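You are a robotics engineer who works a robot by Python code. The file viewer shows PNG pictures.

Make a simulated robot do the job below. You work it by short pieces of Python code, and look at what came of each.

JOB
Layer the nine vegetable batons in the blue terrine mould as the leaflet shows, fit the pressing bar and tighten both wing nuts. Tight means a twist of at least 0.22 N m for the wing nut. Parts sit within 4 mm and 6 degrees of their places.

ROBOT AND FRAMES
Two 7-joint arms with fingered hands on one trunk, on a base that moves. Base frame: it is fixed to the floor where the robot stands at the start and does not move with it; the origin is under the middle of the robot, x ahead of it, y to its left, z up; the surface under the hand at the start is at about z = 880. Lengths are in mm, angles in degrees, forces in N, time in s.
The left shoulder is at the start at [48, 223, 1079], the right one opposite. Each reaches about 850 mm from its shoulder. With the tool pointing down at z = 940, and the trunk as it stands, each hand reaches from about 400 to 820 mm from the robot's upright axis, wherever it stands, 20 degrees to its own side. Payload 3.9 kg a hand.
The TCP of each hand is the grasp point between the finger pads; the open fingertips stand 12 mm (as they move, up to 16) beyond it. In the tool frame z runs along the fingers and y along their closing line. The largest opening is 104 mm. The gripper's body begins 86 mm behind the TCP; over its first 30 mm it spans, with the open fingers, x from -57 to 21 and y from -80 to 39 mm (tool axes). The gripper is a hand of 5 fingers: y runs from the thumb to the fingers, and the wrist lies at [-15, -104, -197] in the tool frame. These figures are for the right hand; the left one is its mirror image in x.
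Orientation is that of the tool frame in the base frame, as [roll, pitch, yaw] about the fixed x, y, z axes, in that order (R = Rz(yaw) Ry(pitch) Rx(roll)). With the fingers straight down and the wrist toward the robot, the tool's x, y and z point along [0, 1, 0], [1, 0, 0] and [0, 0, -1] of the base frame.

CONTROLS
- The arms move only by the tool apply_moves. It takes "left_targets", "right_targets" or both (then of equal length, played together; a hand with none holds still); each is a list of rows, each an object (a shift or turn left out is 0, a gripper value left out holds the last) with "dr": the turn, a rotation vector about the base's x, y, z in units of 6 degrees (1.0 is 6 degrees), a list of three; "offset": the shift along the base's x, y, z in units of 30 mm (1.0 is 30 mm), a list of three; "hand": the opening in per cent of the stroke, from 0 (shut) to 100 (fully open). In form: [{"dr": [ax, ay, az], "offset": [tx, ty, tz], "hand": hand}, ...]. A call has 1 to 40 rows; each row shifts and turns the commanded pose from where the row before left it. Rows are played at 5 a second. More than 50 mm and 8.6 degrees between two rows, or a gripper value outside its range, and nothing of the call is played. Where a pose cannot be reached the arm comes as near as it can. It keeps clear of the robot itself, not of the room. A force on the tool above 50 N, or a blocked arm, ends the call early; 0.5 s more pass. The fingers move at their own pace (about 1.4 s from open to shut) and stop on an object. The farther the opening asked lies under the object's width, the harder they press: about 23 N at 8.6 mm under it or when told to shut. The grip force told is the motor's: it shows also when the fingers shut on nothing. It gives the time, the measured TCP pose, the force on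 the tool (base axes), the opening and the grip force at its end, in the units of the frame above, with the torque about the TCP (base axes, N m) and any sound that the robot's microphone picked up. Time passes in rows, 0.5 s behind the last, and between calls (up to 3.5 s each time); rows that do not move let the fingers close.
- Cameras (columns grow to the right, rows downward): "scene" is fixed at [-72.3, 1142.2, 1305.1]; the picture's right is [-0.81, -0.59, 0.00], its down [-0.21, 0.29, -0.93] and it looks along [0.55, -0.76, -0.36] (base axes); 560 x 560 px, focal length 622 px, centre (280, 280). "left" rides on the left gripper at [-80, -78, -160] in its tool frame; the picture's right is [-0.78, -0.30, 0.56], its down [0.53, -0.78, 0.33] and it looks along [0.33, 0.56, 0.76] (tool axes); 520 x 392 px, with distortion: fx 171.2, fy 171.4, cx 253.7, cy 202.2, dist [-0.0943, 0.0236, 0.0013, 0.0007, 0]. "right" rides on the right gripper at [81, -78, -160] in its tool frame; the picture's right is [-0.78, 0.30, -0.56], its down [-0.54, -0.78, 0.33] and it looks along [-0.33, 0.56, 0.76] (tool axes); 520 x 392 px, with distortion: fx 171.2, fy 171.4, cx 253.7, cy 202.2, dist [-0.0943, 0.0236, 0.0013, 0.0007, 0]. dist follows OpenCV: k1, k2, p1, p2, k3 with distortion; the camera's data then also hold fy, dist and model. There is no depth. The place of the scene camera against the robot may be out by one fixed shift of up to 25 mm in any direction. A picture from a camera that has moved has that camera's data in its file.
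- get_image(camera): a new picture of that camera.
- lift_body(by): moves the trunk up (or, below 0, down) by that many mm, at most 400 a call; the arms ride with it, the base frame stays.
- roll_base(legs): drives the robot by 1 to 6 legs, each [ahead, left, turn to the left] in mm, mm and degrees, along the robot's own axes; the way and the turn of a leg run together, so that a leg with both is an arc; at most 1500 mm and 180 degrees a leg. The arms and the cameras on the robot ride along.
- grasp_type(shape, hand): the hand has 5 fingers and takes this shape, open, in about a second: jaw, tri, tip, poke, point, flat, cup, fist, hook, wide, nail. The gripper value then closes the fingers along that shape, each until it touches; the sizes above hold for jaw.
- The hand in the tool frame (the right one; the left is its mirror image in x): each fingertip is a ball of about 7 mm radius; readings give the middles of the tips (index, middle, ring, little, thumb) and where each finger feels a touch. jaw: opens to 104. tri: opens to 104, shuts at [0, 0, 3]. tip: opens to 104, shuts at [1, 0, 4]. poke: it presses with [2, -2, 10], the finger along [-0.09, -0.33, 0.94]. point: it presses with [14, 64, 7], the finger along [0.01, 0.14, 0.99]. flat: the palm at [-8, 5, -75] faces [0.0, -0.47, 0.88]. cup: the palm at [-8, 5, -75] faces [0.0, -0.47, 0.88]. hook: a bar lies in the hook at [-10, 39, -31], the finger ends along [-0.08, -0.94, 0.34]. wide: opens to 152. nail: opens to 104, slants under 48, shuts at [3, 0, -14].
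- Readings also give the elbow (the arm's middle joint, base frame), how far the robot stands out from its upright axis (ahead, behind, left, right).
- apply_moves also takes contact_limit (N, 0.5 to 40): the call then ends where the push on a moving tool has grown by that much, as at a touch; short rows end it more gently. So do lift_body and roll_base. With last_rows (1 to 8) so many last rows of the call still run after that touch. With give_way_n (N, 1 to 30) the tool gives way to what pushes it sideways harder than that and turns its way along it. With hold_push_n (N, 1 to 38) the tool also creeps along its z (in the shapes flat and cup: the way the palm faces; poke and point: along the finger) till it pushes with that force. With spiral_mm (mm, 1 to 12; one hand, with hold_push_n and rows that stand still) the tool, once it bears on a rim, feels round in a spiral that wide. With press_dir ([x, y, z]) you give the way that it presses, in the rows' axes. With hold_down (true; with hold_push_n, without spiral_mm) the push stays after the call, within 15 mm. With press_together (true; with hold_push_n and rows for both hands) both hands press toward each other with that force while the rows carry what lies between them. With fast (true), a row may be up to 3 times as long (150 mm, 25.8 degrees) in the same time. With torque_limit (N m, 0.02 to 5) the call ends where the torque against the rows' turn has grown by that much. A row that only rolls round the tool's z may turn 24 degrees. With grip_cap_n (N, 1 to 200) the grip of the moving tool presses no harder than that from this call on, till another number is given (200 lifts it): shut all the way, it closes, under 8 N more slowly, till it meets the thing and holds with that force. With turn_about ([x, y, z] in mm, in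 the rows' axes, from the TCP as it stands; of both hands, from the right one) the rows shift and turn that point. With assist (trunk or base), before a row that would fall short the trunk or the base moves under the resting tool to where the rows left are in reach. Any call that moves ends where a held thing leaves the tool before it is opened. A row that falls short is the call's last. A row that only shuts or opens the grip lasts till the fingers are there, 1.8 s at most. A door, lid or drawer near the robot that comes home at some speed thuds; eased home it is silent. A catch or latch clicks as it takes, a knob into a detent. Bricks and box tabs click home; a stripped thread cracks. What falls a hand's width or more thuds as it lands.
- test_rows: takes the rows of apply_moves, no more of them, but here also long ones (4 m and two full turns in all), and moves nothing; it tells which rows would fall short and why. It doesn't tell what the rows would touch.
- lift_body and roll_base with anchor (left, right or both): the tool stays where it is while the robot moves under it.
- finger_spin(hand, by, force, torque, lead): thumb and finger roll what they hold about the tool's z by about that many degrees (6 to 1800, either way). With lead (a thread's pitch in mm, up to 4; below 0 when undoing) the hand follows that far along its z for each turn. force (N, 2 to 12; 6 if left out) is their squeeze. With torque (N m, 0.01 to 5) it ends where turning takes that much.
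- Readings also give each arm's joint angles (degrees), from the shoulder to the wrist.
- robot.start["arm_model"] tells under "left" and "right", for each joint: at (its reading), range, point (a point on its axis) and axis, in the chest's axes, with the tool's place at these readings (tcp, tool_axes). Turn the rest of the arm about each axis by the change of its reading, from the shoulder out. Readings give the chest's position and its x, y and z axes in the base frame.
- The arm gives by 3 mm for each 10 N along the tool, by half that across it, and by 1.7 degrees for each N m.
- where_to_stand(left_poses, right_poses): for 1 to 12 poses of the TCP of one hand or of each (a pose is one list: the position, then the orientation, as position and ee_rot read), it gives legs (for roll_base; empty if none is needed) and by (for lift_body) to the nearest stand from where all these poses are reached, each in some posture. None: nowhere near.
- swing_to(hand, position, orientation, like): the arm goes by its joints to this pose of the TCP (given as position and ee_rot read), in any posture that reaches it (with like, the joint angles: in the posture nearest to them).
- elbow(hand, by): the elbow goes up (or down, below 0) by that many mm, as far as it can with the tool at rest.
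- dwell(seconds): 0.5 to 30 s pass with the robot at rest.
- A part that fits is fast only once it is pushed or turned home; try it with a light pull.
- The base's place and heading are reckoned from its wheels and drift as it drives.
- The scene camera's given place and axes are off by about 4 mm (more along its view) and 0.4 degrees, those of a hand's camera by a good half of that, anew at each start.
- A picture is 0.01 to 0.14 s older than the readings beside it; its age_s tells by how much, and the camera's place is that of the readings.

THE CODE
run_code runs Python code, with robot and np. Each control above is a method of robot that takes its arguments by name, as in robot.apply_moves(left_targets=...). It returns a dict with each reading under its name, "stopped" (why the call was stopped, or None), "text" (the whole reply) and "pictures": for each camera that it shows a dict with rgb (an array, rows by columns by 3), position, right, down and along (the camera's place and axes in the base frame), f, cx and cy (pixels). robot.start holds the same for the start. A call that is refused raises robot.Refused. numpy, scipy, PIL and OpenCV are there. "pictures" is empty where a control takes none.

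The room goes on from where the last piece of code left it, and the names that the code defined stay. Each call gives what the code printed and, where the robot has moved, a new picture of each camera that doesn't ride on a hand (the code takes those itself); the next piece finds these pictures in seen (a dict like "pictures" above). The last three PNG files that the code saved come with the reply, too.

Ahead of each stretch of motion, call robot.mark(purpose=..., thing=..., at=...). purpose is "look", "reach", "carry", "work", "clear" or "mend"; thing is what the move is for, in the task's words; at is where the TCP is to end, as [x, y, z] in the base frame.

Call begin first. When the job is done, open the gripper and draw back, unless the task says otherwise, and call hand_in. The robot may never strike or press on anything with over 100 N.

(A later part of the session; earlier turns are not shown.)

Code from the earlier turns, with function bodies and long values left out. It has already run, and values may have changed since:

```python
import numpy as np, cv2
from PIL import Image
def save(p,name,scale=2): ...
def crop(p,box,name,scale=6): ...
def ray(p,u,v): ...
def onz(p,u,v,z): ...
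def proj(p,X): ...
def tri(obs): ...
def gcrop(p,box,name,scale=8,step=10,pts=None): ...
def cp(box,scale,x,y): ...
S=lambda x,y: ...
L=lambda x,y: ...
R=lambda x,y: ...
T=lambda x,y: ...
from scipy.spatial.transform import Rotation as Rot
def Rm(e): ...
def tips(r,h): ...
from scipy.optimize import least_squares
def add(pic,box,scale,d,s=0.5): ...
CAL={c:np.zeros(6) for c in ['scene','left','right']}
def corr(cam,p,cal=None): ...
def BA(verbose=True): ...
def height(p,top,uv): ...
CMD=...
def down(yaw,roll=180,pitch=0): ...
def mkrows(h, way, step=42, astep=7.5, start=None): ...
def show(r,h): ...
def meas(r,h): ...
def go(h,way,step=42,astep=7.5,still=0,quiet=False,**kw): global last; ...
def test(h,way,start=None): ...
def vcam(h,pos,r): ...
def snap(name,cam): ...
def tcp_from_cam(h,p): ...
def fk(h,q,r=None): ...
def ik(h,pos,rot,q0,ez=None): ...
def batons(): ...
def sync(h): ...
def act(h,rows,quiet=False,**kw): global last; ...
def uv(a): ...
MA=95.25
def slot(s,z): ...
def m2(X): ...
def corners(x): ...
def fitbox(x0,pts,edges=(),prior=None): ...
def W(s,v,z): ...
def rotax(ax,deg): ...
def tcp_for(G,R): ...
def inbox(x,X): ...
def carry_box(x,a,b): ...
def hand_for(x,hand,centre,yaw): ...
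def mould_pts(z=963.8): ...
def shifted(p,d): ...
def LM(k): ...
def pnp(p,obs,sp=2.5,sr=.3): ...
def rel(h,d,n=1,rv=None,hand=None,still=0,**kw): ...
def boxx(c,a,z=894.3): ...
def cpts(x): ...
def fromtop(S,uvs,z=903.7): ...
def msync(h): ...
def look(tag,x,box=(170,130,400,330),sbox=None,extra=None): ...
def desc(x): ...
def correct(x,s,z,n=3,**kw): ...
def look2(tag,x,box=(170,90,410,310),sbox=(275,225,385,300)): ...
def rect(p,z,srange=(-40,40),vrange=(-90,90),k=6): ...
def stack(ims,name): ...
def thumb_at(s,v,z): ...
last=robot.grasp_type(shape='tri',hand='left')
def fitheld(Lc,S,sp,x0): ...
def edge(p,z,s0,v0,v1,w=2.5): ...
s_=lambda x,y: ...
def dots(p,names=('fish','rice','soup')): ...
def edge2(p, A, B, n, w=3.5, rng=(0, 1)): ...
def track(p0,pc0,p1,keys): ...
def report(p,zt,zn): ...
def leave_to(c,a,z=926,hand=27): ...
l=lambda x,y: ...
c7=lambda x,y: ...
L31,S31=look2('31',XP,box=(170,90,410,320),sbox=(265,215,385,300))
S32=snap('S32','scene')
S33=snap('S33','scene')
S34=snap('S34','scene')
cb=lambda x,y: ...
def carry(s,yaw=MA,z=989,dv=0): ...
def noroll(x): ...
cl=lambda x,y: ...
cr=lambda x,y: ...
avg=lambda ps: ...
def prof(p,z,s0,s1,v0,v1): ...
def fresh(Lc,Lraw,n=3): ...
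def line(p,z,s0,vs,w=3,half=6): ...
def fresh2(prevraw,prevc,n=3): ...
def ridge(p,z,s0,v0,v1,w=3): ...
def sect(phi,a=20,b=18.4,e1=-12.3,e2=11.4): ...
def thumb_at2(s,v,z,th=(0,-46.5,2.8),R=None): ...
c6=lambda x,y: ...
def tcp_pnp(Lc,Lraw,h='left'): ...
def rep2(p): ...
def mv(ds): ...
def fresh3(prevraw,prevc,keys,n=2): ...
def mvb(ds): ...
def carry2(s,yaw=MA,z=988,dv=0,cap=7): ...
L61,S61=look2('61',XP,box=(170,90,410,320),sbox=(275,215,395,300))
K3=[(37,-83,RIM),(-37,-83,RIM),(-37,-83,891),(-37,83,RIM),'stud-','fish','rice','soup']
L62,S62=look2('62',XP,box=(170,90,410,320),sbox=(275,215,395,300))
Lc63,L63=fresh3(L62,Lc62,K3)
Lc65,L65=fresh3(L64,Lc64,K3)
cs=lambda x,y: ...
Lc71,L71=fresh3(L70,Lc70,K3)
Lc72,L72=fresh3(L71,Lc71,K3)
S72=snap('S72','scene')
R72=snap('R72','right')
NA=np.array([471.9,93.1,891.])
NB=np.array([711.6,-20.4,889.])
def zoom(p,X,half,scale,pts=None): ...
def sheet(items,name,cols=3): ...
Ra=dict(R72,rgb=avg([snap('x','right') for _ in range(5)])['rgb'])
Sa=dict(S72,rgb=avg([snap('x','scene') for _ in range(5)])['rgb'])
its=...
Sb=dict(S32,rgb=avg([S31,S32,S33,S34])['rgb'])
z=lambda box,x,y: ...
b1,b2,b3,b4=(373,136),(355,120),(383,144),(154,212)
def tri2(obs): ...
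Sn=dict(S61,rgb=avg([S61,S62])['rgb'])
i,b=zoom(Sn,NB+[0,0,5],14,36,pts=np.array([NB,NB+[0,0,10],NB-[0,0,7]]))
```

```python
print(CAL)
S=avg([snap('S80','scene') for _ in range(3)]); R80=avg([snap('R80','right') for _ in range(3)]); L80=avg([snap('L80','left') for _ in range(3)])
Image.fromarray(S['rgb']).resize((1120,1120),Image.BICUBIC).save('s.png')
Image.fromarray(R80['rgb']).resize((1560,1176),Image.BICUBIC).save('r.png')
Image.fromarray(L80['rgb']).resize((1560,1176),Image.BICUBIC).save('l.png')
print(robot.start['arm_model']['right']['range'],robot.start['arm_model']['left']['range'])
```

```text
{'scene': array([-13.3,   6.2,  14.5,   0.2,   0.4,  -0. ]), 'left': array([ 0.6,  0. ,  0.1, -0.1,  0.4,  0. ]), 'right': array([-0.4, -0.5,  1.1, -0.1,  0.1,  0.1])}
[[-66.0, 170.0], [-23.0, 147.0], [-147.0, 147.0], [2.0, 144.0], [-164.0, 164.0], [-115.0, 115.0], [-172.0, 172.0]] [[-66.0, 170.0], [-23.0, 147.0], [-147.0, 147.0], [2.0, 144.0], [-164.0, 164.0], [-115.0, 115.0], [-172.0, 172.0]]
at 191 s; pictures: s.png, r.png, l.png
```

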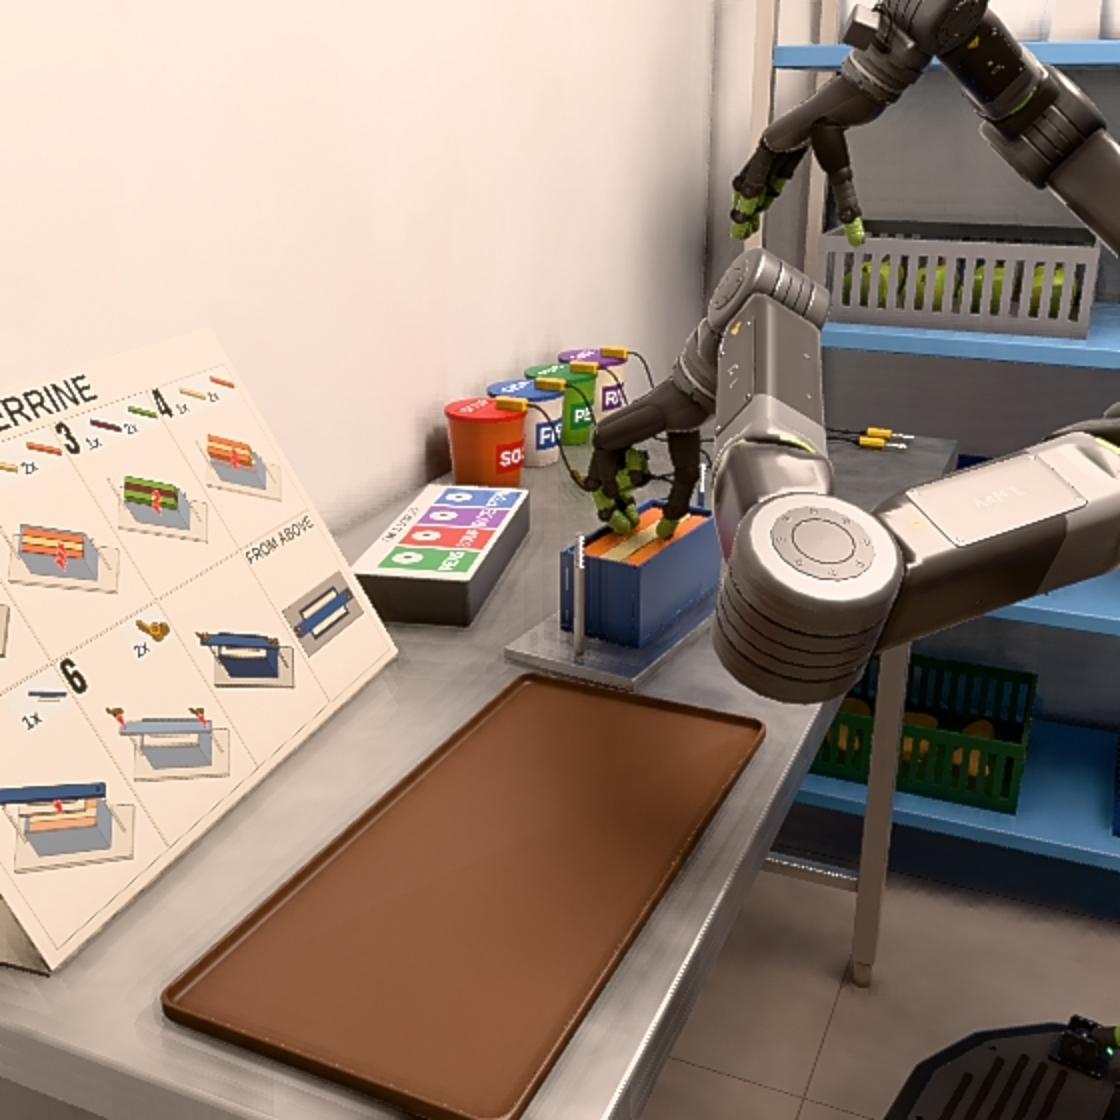

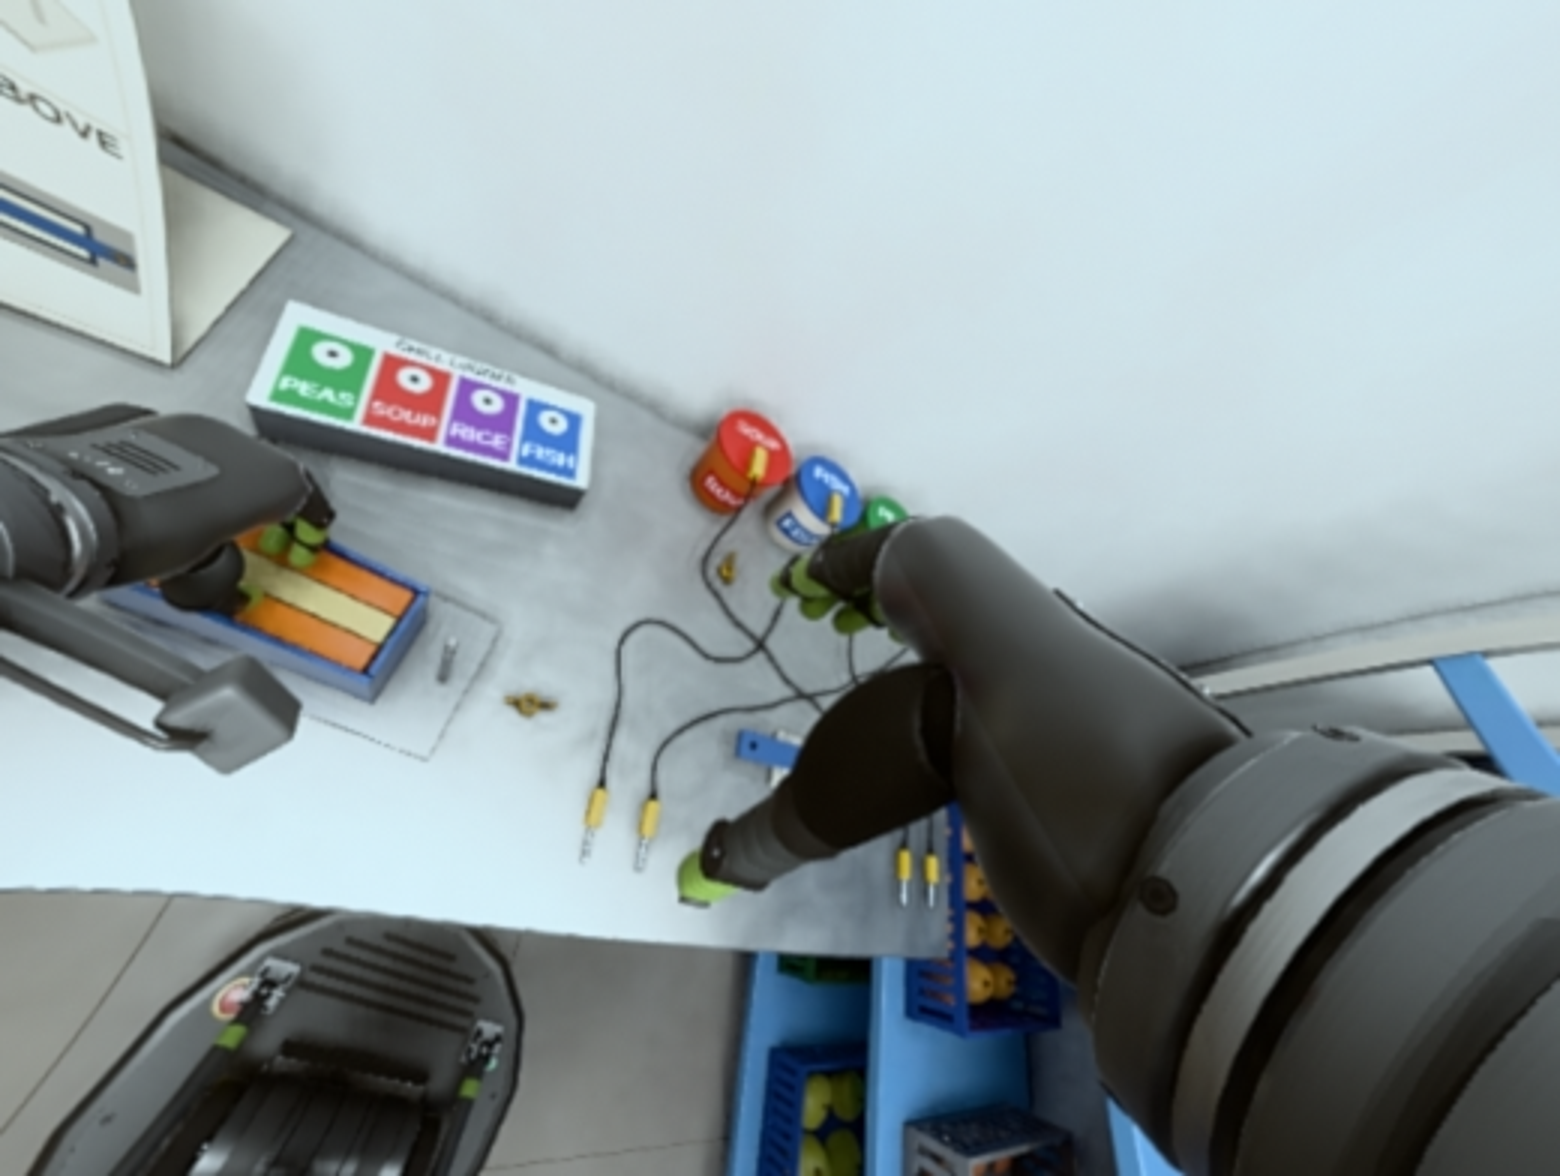

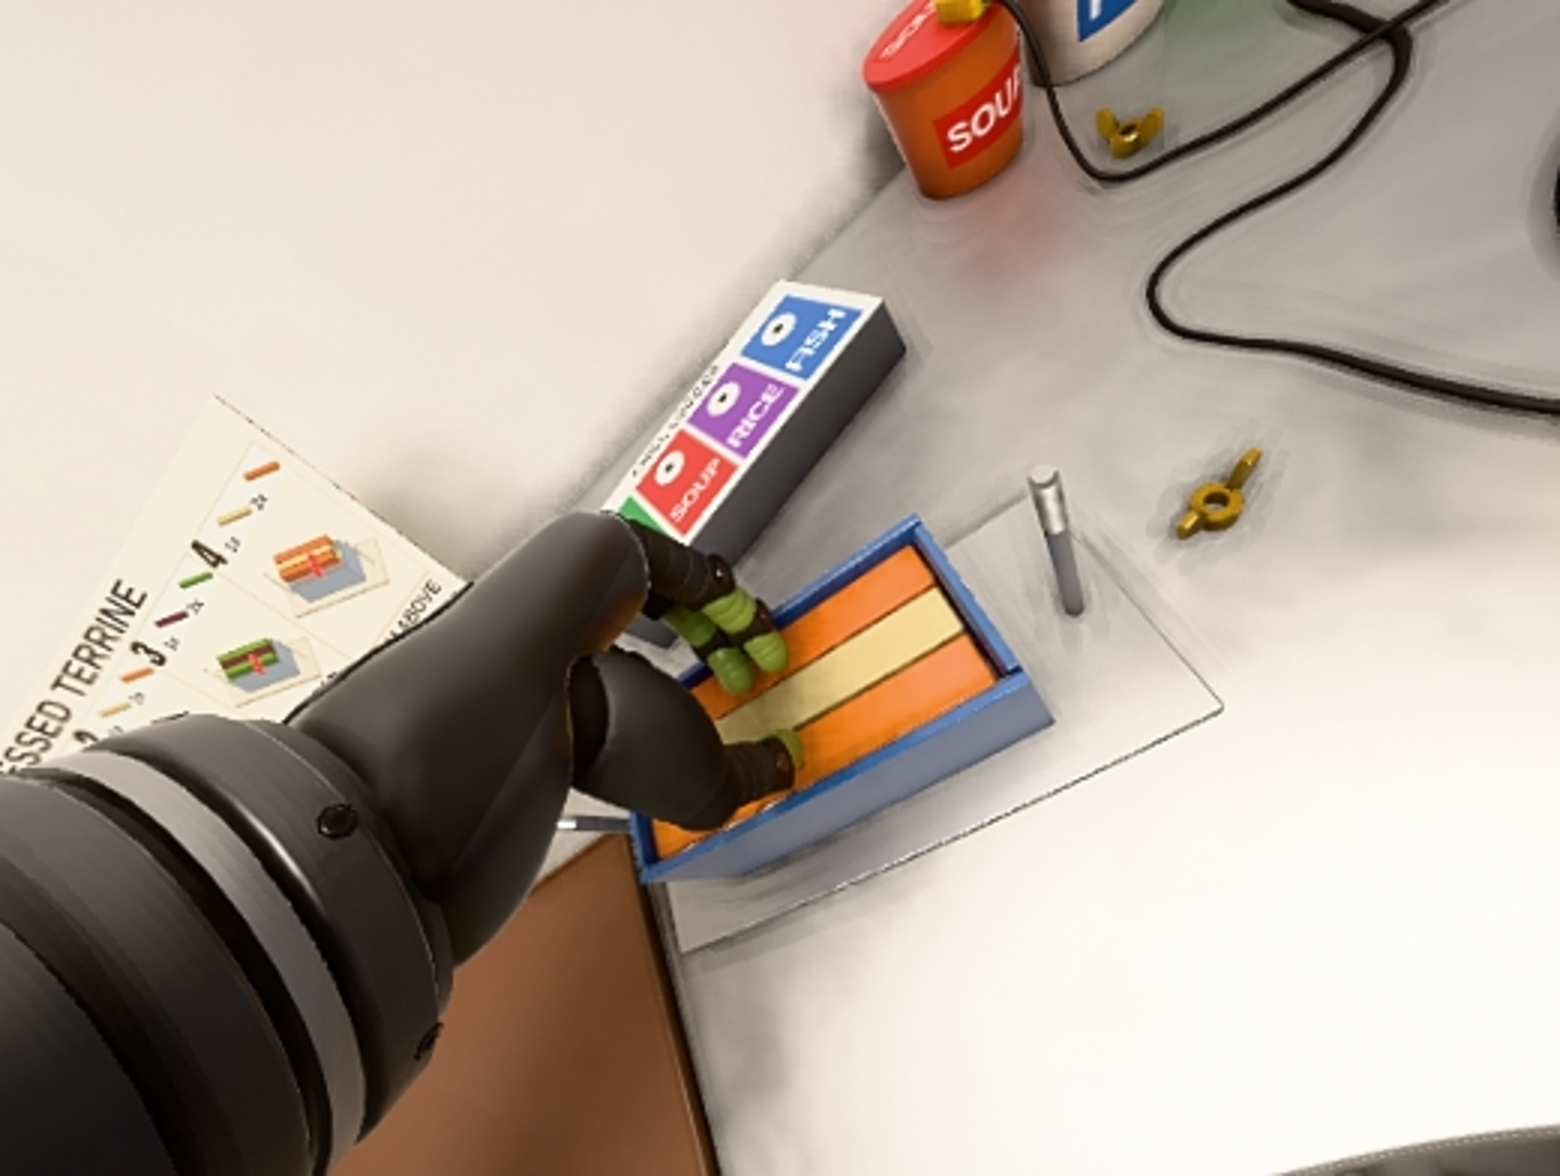

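```python
msync('left');msync('right')
BC=np.array([557.3,-228.7,905]); BA=101.9
w=[(BC+[0,0,100],down(BA)),(BC,down(BA)),(BC+[0,0,100],down(BA)),([500,30,1060],down(98)),(W(0,-40,1050),down(MA)),(W(0,0,1040),down(MA)),(W(0,0,980),down(MA))]
print(test('right',w))
print(robot.where_to_stand(right_poses=[list(BC)+[180,0,BA],list(W(0,0,1040))+[180,0,MA],list(W(0,0,980))+[180,0,MA]])['text'])
q=np.array(last['right_joint angles'])
for p,r in w:
    q,e,pts=ik('right',np.array(p,float),r,q); print(np.round(q),round(e,1),np.round(pts[3]),np.round(pts[5]))
```

```text
right hand would fall short: row 5, 6, 7 (row 5: the arm would meet the robot's body; short by 4.0 mm and 0.0 degrees; no clear posture reaches the last pose from here; it does with the base 71.0 mm ahead and 71.0 to the left; it does with the tool turned by [19.0, 23.0, 0.0] degrees about the base axes; with assist the robot looks for a place from which the rows are in reach)
right fingertips at the last pose, as now bent (base frame): [[503.0, 288.0, 978.0], [506.0, 271.0, 977.0], [508.0, 254.0, 981.0], [507.0, 239.0, 1000.0], [388.0, 271.0, 979.0]]
legs: [[75.0, 75.0, 0.0]]
by: 0.0
[ 110.   54.  -86.  102. -102.   73. -142.] 0.0 [ 252. -475. 1131.] [ 458. -265. 1202.]
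[ 101.   56.  -90.  106. -112.   63. -137.] 0.0 [ 248. -483. 1093.] [ 458. -265. 1102.]
[ 110.   54.  -85.  102. -102.   73. -142.] 0.0 [ 252. -475. 1130.] [ 458. -265. 1202.]
[ 120.   16.  -85.   96. -103.   87. -107.] 0.0 [ 343. -293. 1207.] [ 399.    1. 1257.]
[ 123.  -21.  -86.   65. -103.   90.  -99.] 0.0 [ 317.  -87. 1212.] [ 348.  213. 1247.]
[ 125.  -23.  -90.   64. -100.   82.  -97.] 17.2 [ 309.  -76. 1216.] [ 343.  225. 1233.]
[ 115.  -23.  -90.   68. -110.   83.  -93.] 15.9 [ 328.  -76. 1170.] [ 344.  227. 1175.]
at 191 s; pictures: scene
```

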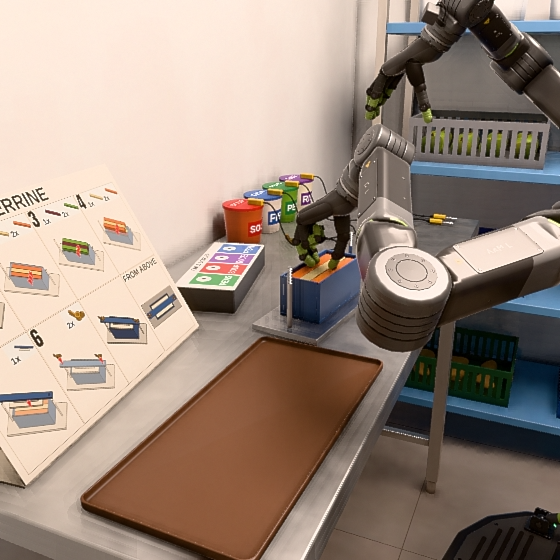

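```python
w=[(W(0,0,1040),down(MA)),([500,30,1040],down(98)),(BC+[0,0,80],down(BA)),(BC,down(BA))]
print(test('left',w))
q=np.array(last['left_joint angles'])
for p,r in w:
    q,e,pts=ik('left',np.array(p,float),r,q); print(np.round(q),round(e,1),np.round(pts[3]),np.round(pts[5]))
def lean(yaw,a,b=0):
    # a: about the closing line (+: wrist to -v), b: about the bar's axis (+: wrist ahead)
    u,v=uv(yaw); return Rot.from_rotvec(np.radians(a)*u)*Rot.from_rotvec(np.radians(b)*v)*down(yaw)
for a,b in [(10,0),(15,0),(20,0),(25,0),(10,10),(15,10),(0,15),(0,25)]:
    w=[(BC+[0,0,100],lean(BA,a,b)),(BC,lean(BA,a,b)),(BC+[0,0,100],lean(BA,a,b)),([500,30,1040],lean(98,a,b)),(W(0,0,1030),lean(MA,a,b)),(W(0,0,980),lean(MA,a,b))]
    print(a,b,test('right',w).split('\n')[0][:200])
```

```text
left hand would fall short: row 2, 3, 4 (row 2: the arm would meet the other arm; short by 69.0 mm and 0.0 degrees; no clear posture reaches the last pose from here; it does with the base 0.0 mm ahead and -100.0 to the left; it does with the tool turned by [-8.0, -13.0, 0.0] degrees about the base axes; with assist the robot looks for a place from which the rows are in reach)
left fingertips at the last pose, as now bent (base frame): [[575.0, -235.0, 901.0], [571.0, -217.0, 901.0], [545.0, -207.0, 971.0], [543.0, -195.0, 975.0], [538.0, -233.0, 902.0]]
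[  88.   61.  -46.  123.   72. -105.   55.] 0.0 [ 219.  503. 1069.] [ 342.  282. 1237.]
[  99.   16.  -63.  103.   57. -114.   78.] 0.0 [ 367.  299. 1100.] [ 394.   30. 1237.]
[111. -23. -90.  49.  66. -85.  84.] 20.0 [ 333.   77. 1151.] [ 441. -205. 1177.]
[100. -23. -90.  51.  55. -84.  87.] 17.6 [ 341.   77. 1095.] [ 443. -208. 1099.]
10 0 right hand would fall short: row 5, 6 (row 5: the arm would meet the robot's body; short by 5.0 mm and 0.0 degrees; the last pose is in reach with the trunk moved by 100.0 mm; with assist the robot lo
15 0 right hand would fall short: row 6 (row 6: the arm would meet the other arm; short by 19.0 mm and 0.0 degrees; the last pose is in reach with the trunk moved by 50.0 mm; with assist the robot looks fo
20 0 every row is in reach
25 0 every row is in reach
10 10 right hand would fall short: row 5, 6 (row 5: the arm would meet the robot's body; short by 11.0 mm and 0.0 degrees; the last pose is in reach with the trunk moved by 150.0 mm; with assist the robot l
15 10 every row is in reach
0 15 right hand would fall short: row 5, 6 (row 5: the arm would meet the robot's body; short by 60.0 mm and 0.0 degrees; no clear posture reaches the last pose from here; it does with the base 71.0 mm ahe
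0 25 right hand would fall short: row 5, 6 (row 5: the arm would meet the robot's body; short by 82.0 mm and 0.0 degrees; no clear posture reaches the last pose from here; it does with the base 71.0 mm ahe
at 191 s; pictures: scene
```

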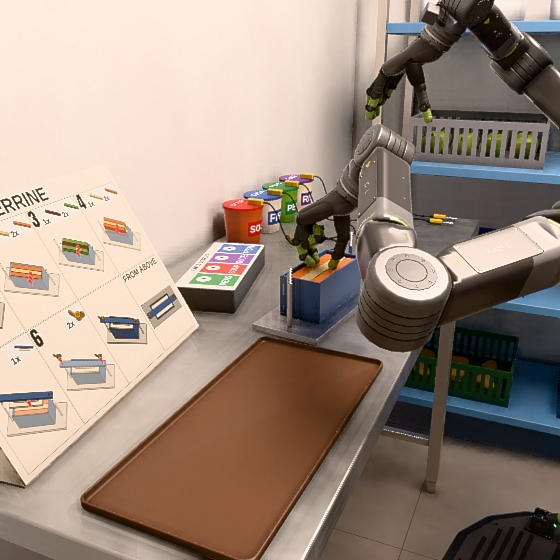

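```python
NA=np.array(NA,float); NB=np.array(NB,float)
def both(wl,wr,stepl=42,stepr=42,astep=7.5,delay_l=0,delay_r=0):
    rl,el=mkrows('left',wl,stepl,astep); rr,er=mkrows('right',wr,stepr,astep)
    z=lambda n:[{'offset':[0,0,0]} for _ in range(n)]
    rl=z(delay_l)+rl; rr=z(delay_r)+rr
    n=max(len(rl),len(rr)); return rl+z(n-len(rl)),rr+z(n-len(rr)),el,er
def go2(wl,wr,dry=False,kw={},**k):
    global last
    rl,rr,el,er=both(wl,wr,**k)
    if dry: return len(rl),robot.test_rows(left_targets=rl,right_targets=rr)['text']
    last=robot.apply_moves(left_targets=rl,right_targets=rr,**kw)
    for h,e in(('left',el),('right',er)):
        CMD[h]=e if last['stopped'] is None else meas(last,h); show(last,h); print('  err',meas(last,h)[0]-CMD[h][0])
    return last
wl=[(W(1,-4,1003),down(95),None,17),(W(2,-65,1030),down(100),None,32),(W(4,-140,1026),down(106),None,38),([NA[0],NA[1],965],down(111),None,25)]
wr=[([520,-150,1090],down(98),48),([BC[0],BC[1],975],down(BA),48,35)]
print(go2(wl,wr,dry=True))
print(go2(wl+[([NA[0],NA[1],880],down(111))],wr+[(BC,down(BA))],dry=True))
q=np.array(last['left_joint angles'])
for p,r,*_ in wl+[([NA[0],NA[1],880],down(111))]:
    q,e,pts=ik('left',np.array(p,float),r,q); print(np.round(q),round(e,1),np.round(pts[3]),np.round(pts[5]))
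```

```text
(11, 'every row is in reach\nleft fingertips at the last pose, as now bent (base frame): [[490.0, 90.0, 962.0], [484.0, 107.0, 962.0], [456.0, 113.0, 1032.0], [452.0, 124.0, 1036.0], [453.0, 86.0, 962.0]]\nright fingertips at the last pose, as now bent (base frame): [[612.0, -212.0, 973.0], [616.0, -228.0, 972.0], [620.0, -245.0, 976.0], [621.0, -260.0, 995.0], [499.0, -242.0, 974.0]]')
(14, 'every row is in reach\nleft fingertips at the last pose, as now bent (base frame): [[490.0, 90.0, 876.0], [484.0, 107.0, 876.0], [456.0, 113.0, 946.0], [452.0, 124.0, 951.0], [453.0, 86.0, 877.0]]\nright fingertips at the last pose, as now bent (base frame): [[612.0, -212.0, 903.0], [616.0, -228.0, 902.0], [620.0, -245.0, 906.0], [621.0, -260.0, 925.0], [498.0, -242.0, 904.0]]')
[  83.   63.  -47.  126.   68. -100.   57.] 0.0 [ 209.  508. 1055.] [ 343.  279. 1200.]
[  91.   48.  -52.  123.   66. -113.   69.] 0.0 [ 277.  458. 1070.] [ 350.  209. 1227.]
[ 100.   36.  -65.  119.   65. -115.   86.] 0.0 [ 324.  400. 1104.] [ 359.  124. 1223.]
[  95.   28.  -72.  117.   58. -115.   97.] 0.0 [ 347.  360. 1077.] [ 369.   70. 1162.]
[  87.   30.  -80.  119.   48. -108.  100.] 0.0 [ 338.  368. 1032.] [ 369.   70. 1077.]
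at 191 s; pictures: scene
```

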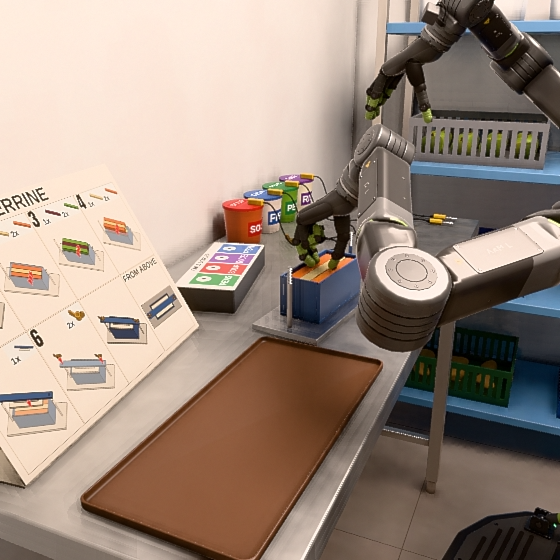

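```python
robot.mark(purpose='reach',thing='pressing bar',at=[557,-229,908])
last=robot.grasp_type(shape='tri',hand='right'); print(last['stopped'])
msync('left'); msync('right')
go2(wl,wr)
print(last['left_elbow'],last['right_elbow'],last['left_joint angles'],last['right_joint angles'],last['right_fingertips'])
S81=avg([snap('S81','scene') for _ in range(3)]); R81=avg([snap('R81','right') for _ in range(3)]); L81=avg([snap('L81','left') for _ in range(3)])
Image.fromarray(R81['rgb']).resize((1560,1176),Image.BICUBIC).save('r.png')
Image.fromarray(L81['rgb']).resize((1560,1176),Image.BICUBIC).save('l.png')
```

```text
None
t 195.6 stopped None
  left_position [473.0, 94.3, 964.9]
  left_ee_rot [179.7, -0.1, 111.1]
  left_force [-0.4, 0.2, -0.3]
  left_moment [-0.01, -0.02, 0.01]
  left_finger_gap 24.4
  left_gripper_force 0.1
  left_shape tri
  left_fingertips [[-9.5, 19.4, 4.1], [8.4, 18.5, 4.3], [24.6, -7.1, -55.1], [35.8, -8.1, -61.1], [-0.3, -19.6, 2.9]]
  left_joint angles [111.8, 30.5, -89.8, 117.1, 68.4, -101.5, 103.6]
  left joints allow a turn about the tool's z of [250.0, -110.0]
  right joints allow a turn about the tool's z of [160.0, -20.0]
  err [ 1.1  1.2 -0.1]
t 195.6 stopped None
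  right_position [555.8, -231.0, 975.3]
  right_ee_rot [179.8, -0.4, 101.9]
  right_force [0.0, -0.4, 0.4]
  right_moment [-0.02, -0.02, 0.01]
  right_finger_gap 49.4
  right_gripper_force 0.1
  right_shape tri
  right_fingertips [[8.9, 31.1, 4.0], [-9.6, 32.1, 2.8], [-24.5, -6.3, -54.2], [-35.6, -8.6, -62.4], [-0.3, -33.7, 3.3]]
  right_joint angles [106.5, 55.2, -84.8, 103.9, -104.8, 71.2, -140.4]
  left joints allow a turn about the tool's z of [250.0, -110.0]
  right joints allow a turn about the tool's z of [160.0, -20.0]
  err [-1.5 -2.3  0.3]
[331.6, 373.5, 1152.4] [249.6, -482.9, 1112.1] [111.8, 30.5, -89.8, 117.1, 68.4, -101.5, 103.6] [106.5, 55.2, -84.8, 103.9, -104.8, 71.2, -140.4] [[8.9, 31.1, 4.0], [-9.6, 32.1, 2.8], [-24.5, -6.3, -54.2], [-35.6, -8.6, -62.4], [-0.3, -33.7, 3.3]]
at 196 s; pictures: scene, r.png, l.png
```

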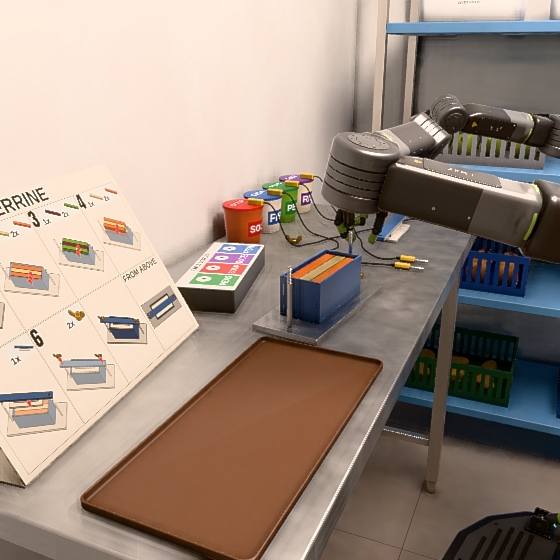

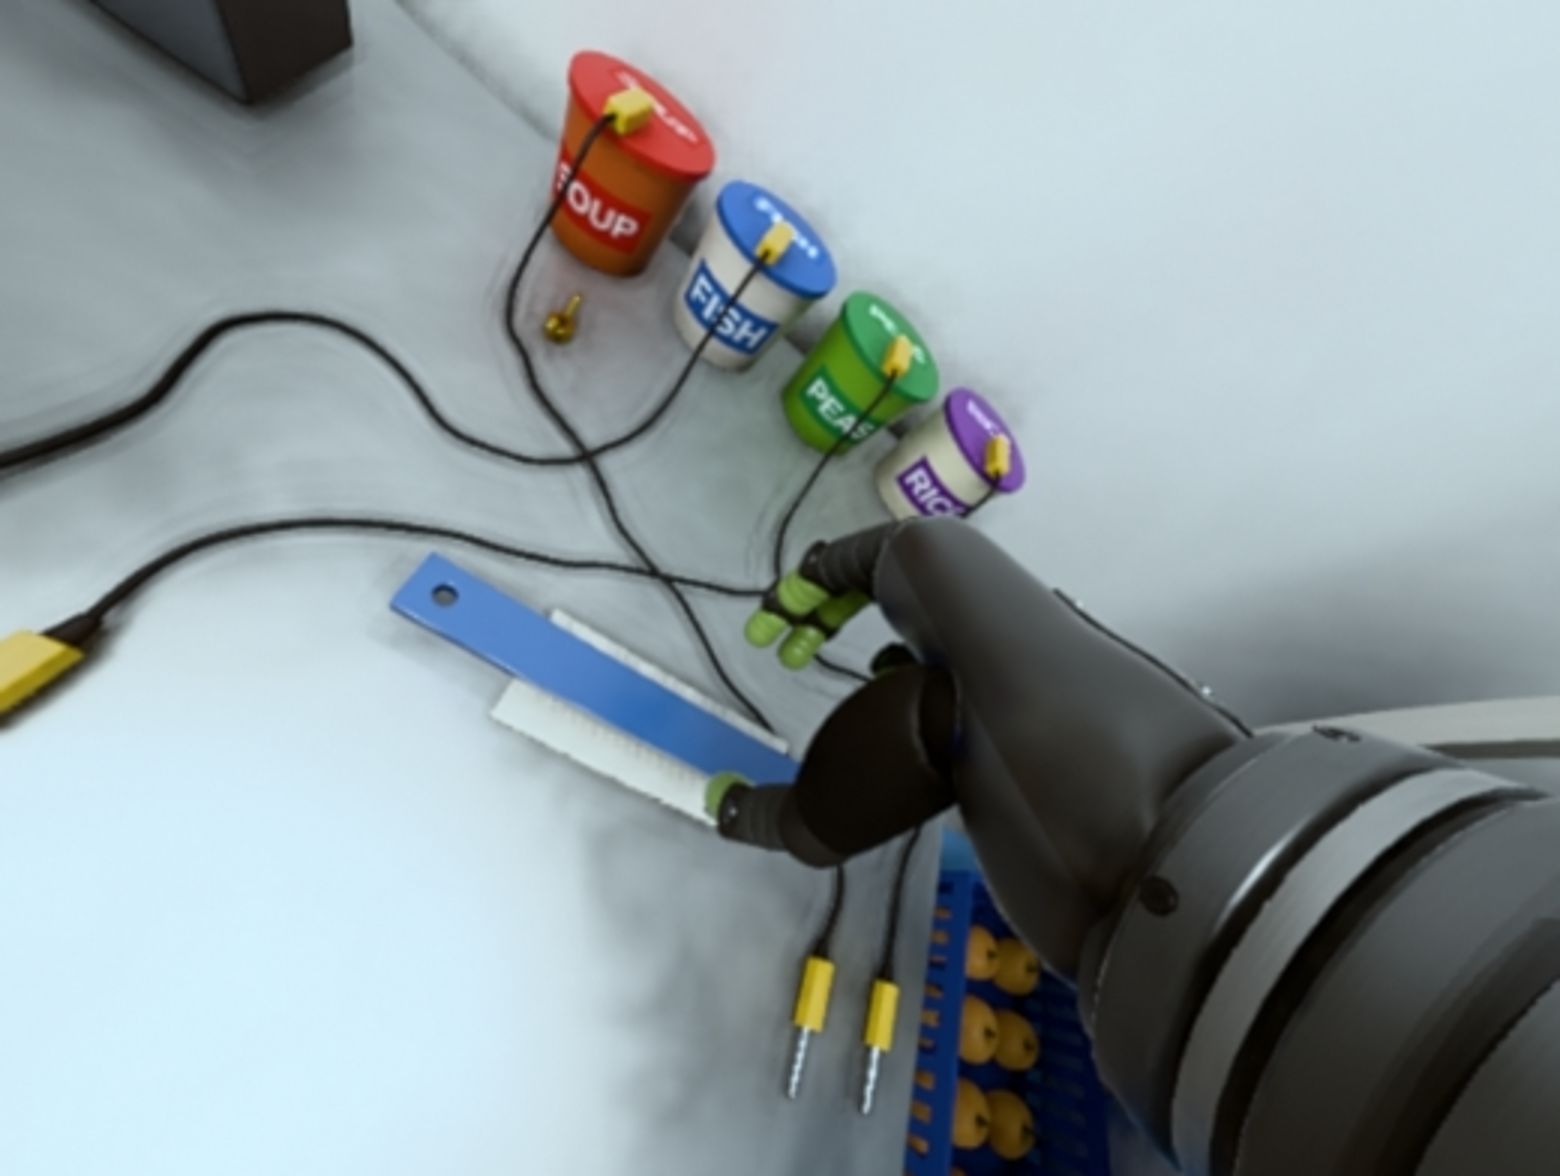

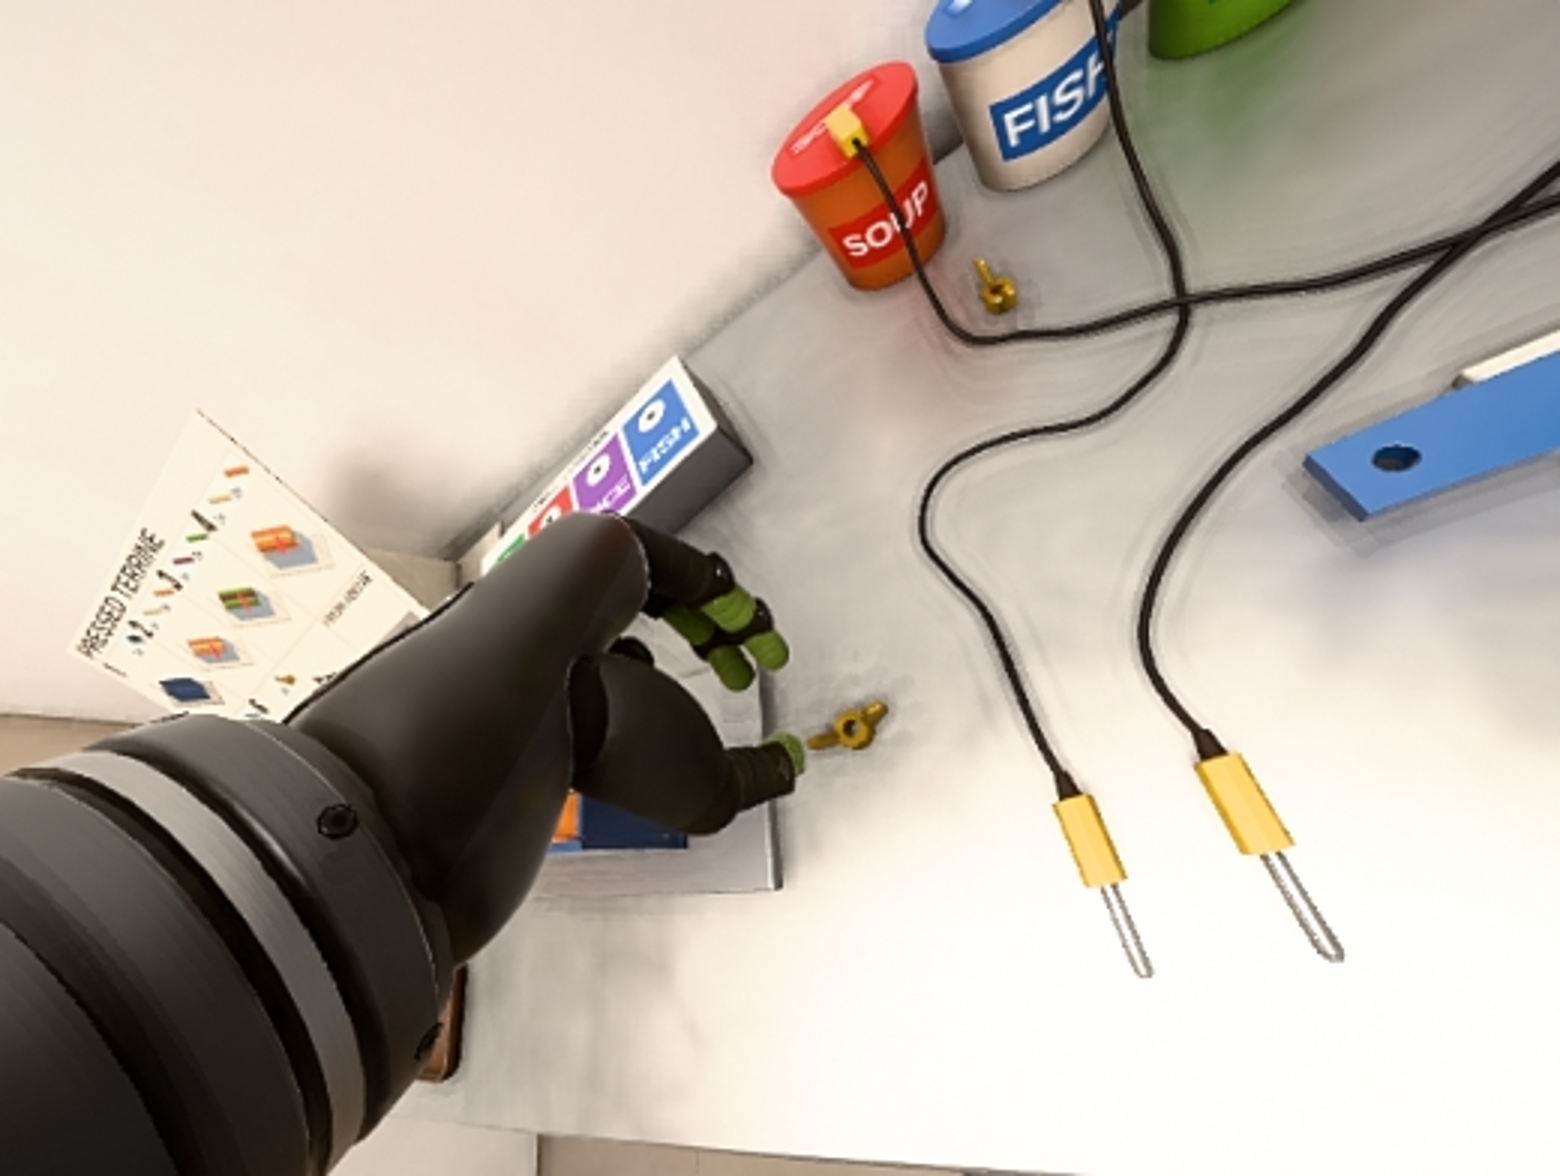

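```python
HP=np.array([533.5,-116.1,908.3]); HM=np.array([581.1,-341.4,908.7])
gcrop(L81,(255,215,315,265),'a.png',scale=16,step=5,pts=[NA,[477.7,75.8,902.6],[464.2,110.9,901]])
gcrop(R81,(120,170,290,290),'b.png',scale=8,step=10,pts=[HP,HM,(HP+HM)/2])
gcrop(L81,(420,100,520,190),'c.png',scale=10,step=10,pts=[HP])
```

```text
at 196 s; pictures: a.png, b.png, c.png
```

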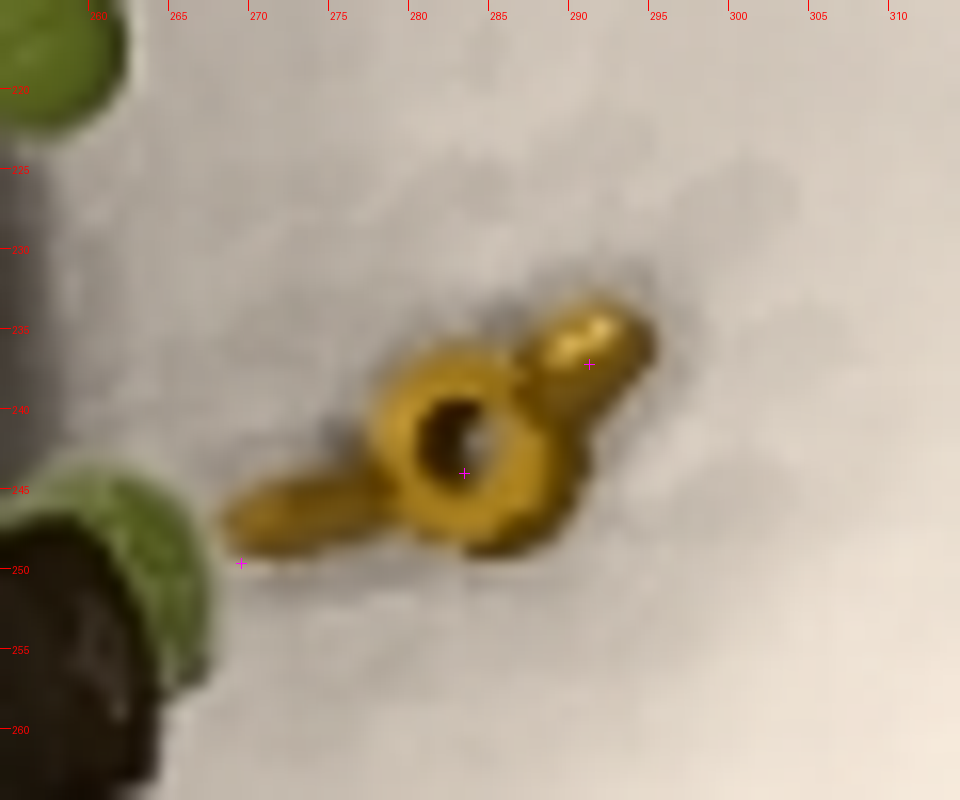

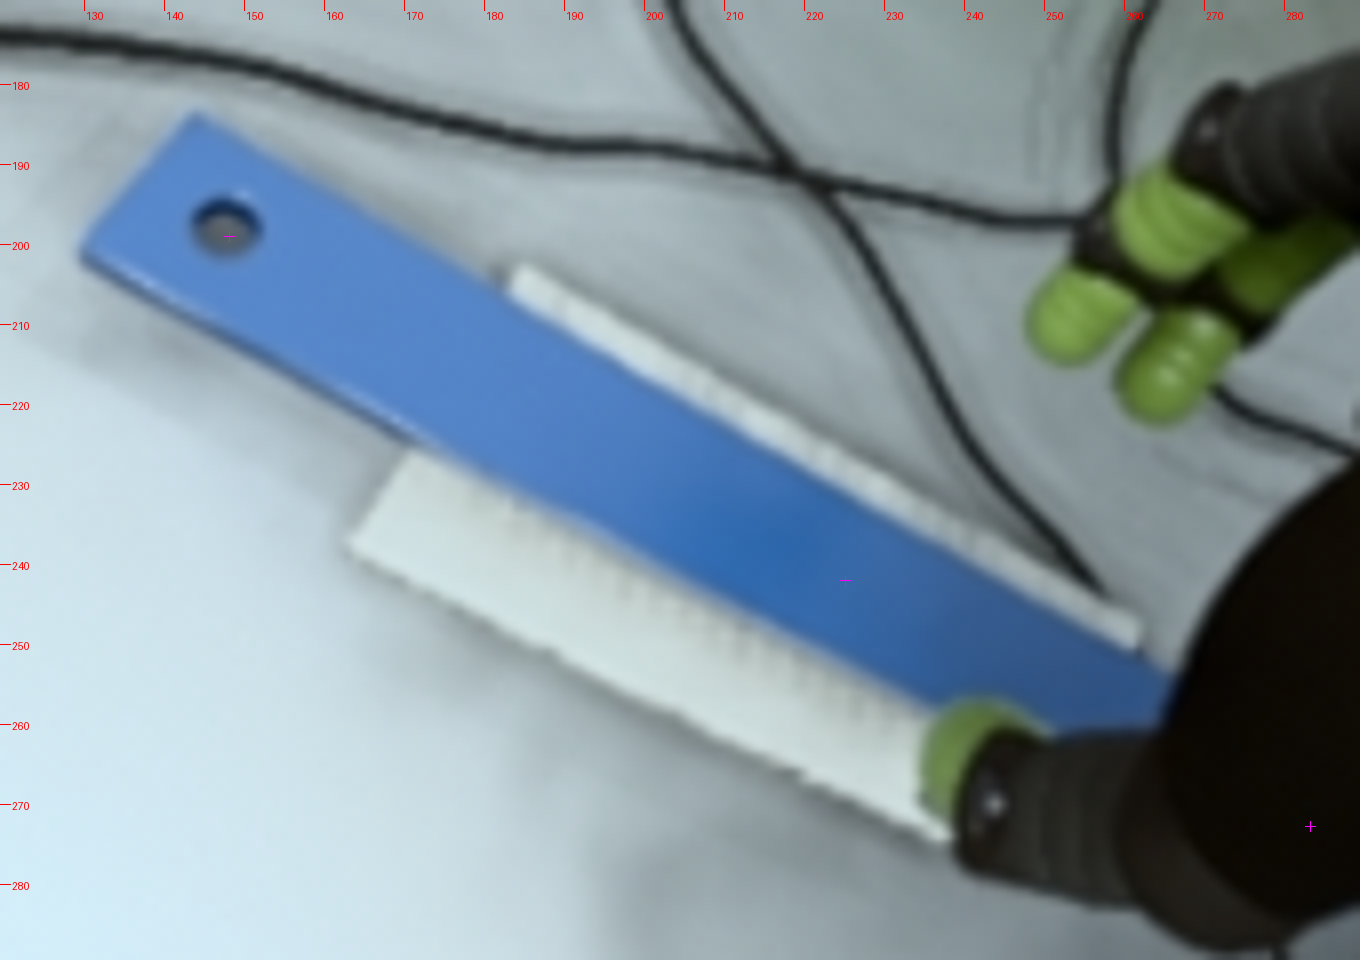

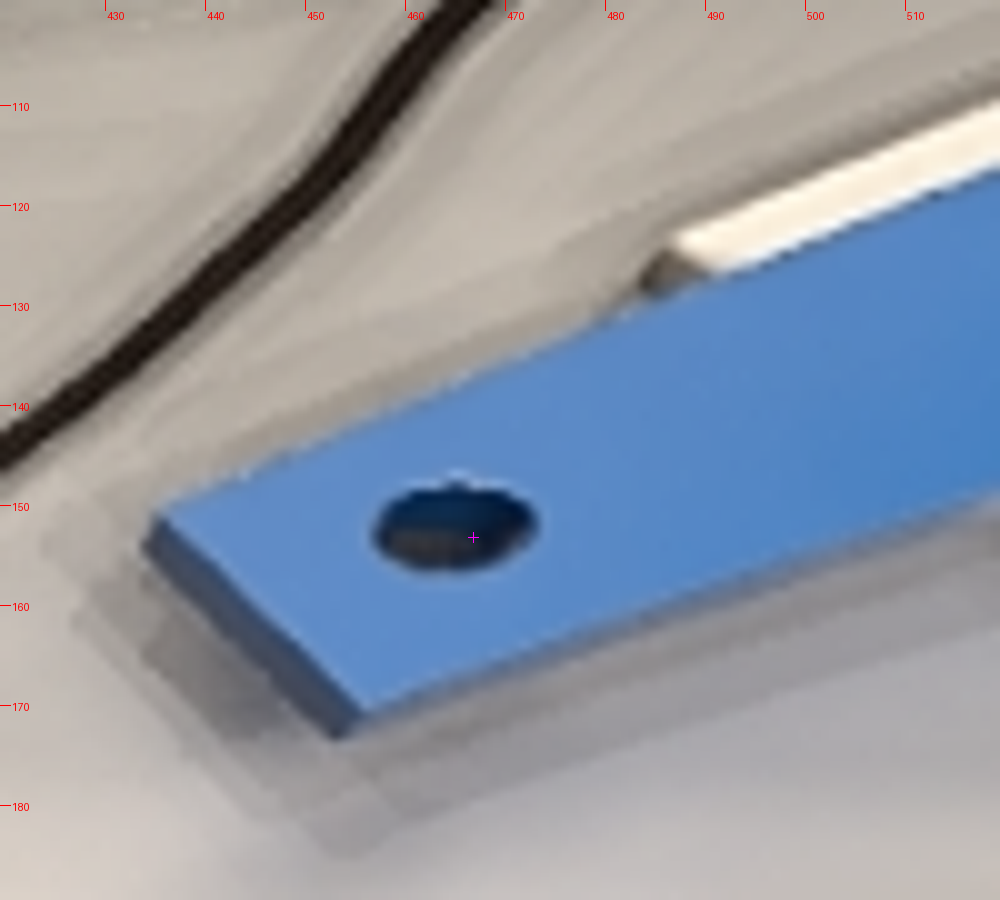

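```python
bb=(120,170,290,290); cb=(420,100,520,190); ab=(255,215,315,265)
# bar end corners and hole: right and left cameras
for nm,a,b in [('hole',(227,228),(455,528)),('far corner',(196,112),(160,513)),('near corner',(80,248),(364,714)),('plate far corner',(520,261),(672,236))]:
    X,res=tri2([(R81,cp(bb,8,*a)),(L81,cp(cb,10,*b))]); print(nm,np.round(X,1),res, np.round(onz(R81,*cp(bb,8,*a),908.5),1),np.round(onz(L81,*cp(cb,10,*b),908.5),1))
ub,vb=uv(BA)
B=lambda X:np.round([(X-BC)@ub,(X-BC)@vb,X[2]],1)
for nm,a,z in [('hole',(227,228),908.5),('holeL',(191,226),908.5),('holeR',(263,230),908.5),('far corner',(196,112),908.5),('near corner',(80,248),908.5),('far edge',(800,468),908.5),('far edge',(1140,654),908.5),('near edge',(420,441),908.5),('near edge',(920,705),908.5),('pl far+',(520,261),889),('pl far-',(1143,625),889),('pl near+',(346,540),889),('pl near',(940,843),889)]:
    print(nm,B(onz(R81,*cp(bb,8,*a),z)))
for a in [(372,535),(540,522),(455,484),(455,574),(160,513),(364,714)]: print(B(onz(L81,*cp(cb,10,*a),908.5)))
# thickness
X=onz(L81,*cp(cb,10,364,714),908.5)
for t in (5,6,8): print(t,(proj(L81,X-[0,0,t])[0]-cb[:2]+.5)*10)
print('nut',onz(L81,*cp(ab,16,462,444),891.4),onz(L81,*cp(ab,16,222,520),899),onz(L81,*cp(ab,16,640,315),899))
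```

```text
hole [ 534.3 -115.   909.2] [ 0.1 -0.3  0.1  0.2] [ 534.1 -115.   908.5] [ 534.9 -115.3  908.5]
far corner [545.1 -97.7 908. ] [ 0.1 -0.2  0.1  0.2] [544.7 -98.  908.5] [545.  -97.5 908.5]
near corner [ 517.9 -103.5  907.7] [ 0.1 -0.1  0.   0.1] [ 517.6 -103.8  908.5] [ 517.7 -103.1  908.5]
plate far corner [ 570.7 -148.1  890.2] [ 0.1 -0.2  0.1  0.1] [ 562.4 -149.7  908.5] [ 559.8 -137.2  908.5]
hole [  0.8 116.1 908.5]
holeL [ -1.8 120.3 908.5]
holeR [  3.4 111.7 908.5]
far corner [ 14.6 130.5 908.5]
near corner [-13.  130.4 908.5]
far edge [ 14.2  16.2 908.5]
far edge [ 15.3 -63.4 908.5]
near edge [-13.7  74.3 908.5]
near edge [-13.8 -22.1 908.5]
pl far+ [ 29.9  76.  889. ]
pl far- [ 29.7 -74.3 889. ]
pl near+ [-28.1  75.5 889. ]
pl near [-29.8 -44.5 889. ]
[  3.9 120.1 908.5]
[ -1.1 111.2 908.5]
[  5.7 112.9 908.5]
[ -2.9 118.2 908.5]
[ 15.1 130.9 908.5]
[-12.8 131.  908.5]
5 [343.2 738.2]
6 [339.2 742.9]
8 [331.4 752.1]
nut [474.5  93.  891.4] [468.6 113.9 899. ] [482.1  72.3 899. ]
at 196 s; pictures: none, as the robot has not moved
```

```python
robot.mark(purpose='reach',thing='wing nut',at=[474,93,880])
last=robot.grasp_type(shape='nail',hand='left'); print(last['stopped'],last['left_fingertips'])
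NA=np.array([474.3,93.0,891.4]); YA=109.0
msync('left'); uA,vA=uv(YA)
go('left',[(np.r_[NA[:2],912]+2*vA,down(YA),29,11)],still=1)
print(tips(last,'left'),last['left_elbow'])
L82=avg([snap('L82','left') for _ in range(3)])
Image.fromarray(L82['rgb']).resize((1560,1176),Image.BICUBIC).save('l.png')
T=tips(last,'left'); gcrop(L82,(215,185,315,275),'a.png',scale=11,step=5,pts=[NA,T[0],T[4]])
```

```text
None [[0.0, 53.9, 3.4], [9.1, -3.6, -43.0], [24.6, -7.1, -55.1], [35.8, -8.1, -61.1], [-0.2, -59.2, 1.7]]
t 198.4 stopped None
  left_position [472.3, 93.0, 911.6]
  left_ee_rot [179.9, 0.0, 109.4]
  left_force [0.7, -0.2, 0.3]
  left_moment [-0.02, 0.01, 0.03]
  left_finger_gap 29.8
  left_gripper_force 0.0
  left_shape nail
  left_fingertips [[-2.1, 20.2, -13.8], [9.0, -4.3, -47.6], [24.8, -6.9, -56.5], [35.8, -8.1, -61.1], [-3.0, -22.8, -15.2]]
  left_joint angles [105.9, 31.0, -94.4, 119.1, 60.9, -97.3, 105.8]
  left joints allow a turn about the tool's z of [250.0, -110.0]
  rows 6 cmd [473.6  94.9 912. ] err [-1.3 -1.9 -0.4]
[[492.   97.7 925.4]
 [465.2 100.  959.2]
 [457.5 114.1 968.1]
 [452.7 124.  972.7]
 [451.8  82.6 926.8]] [334.5, 376.5, 1126.0]
at 198 s; pictures: scene, l.png, a.png
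```

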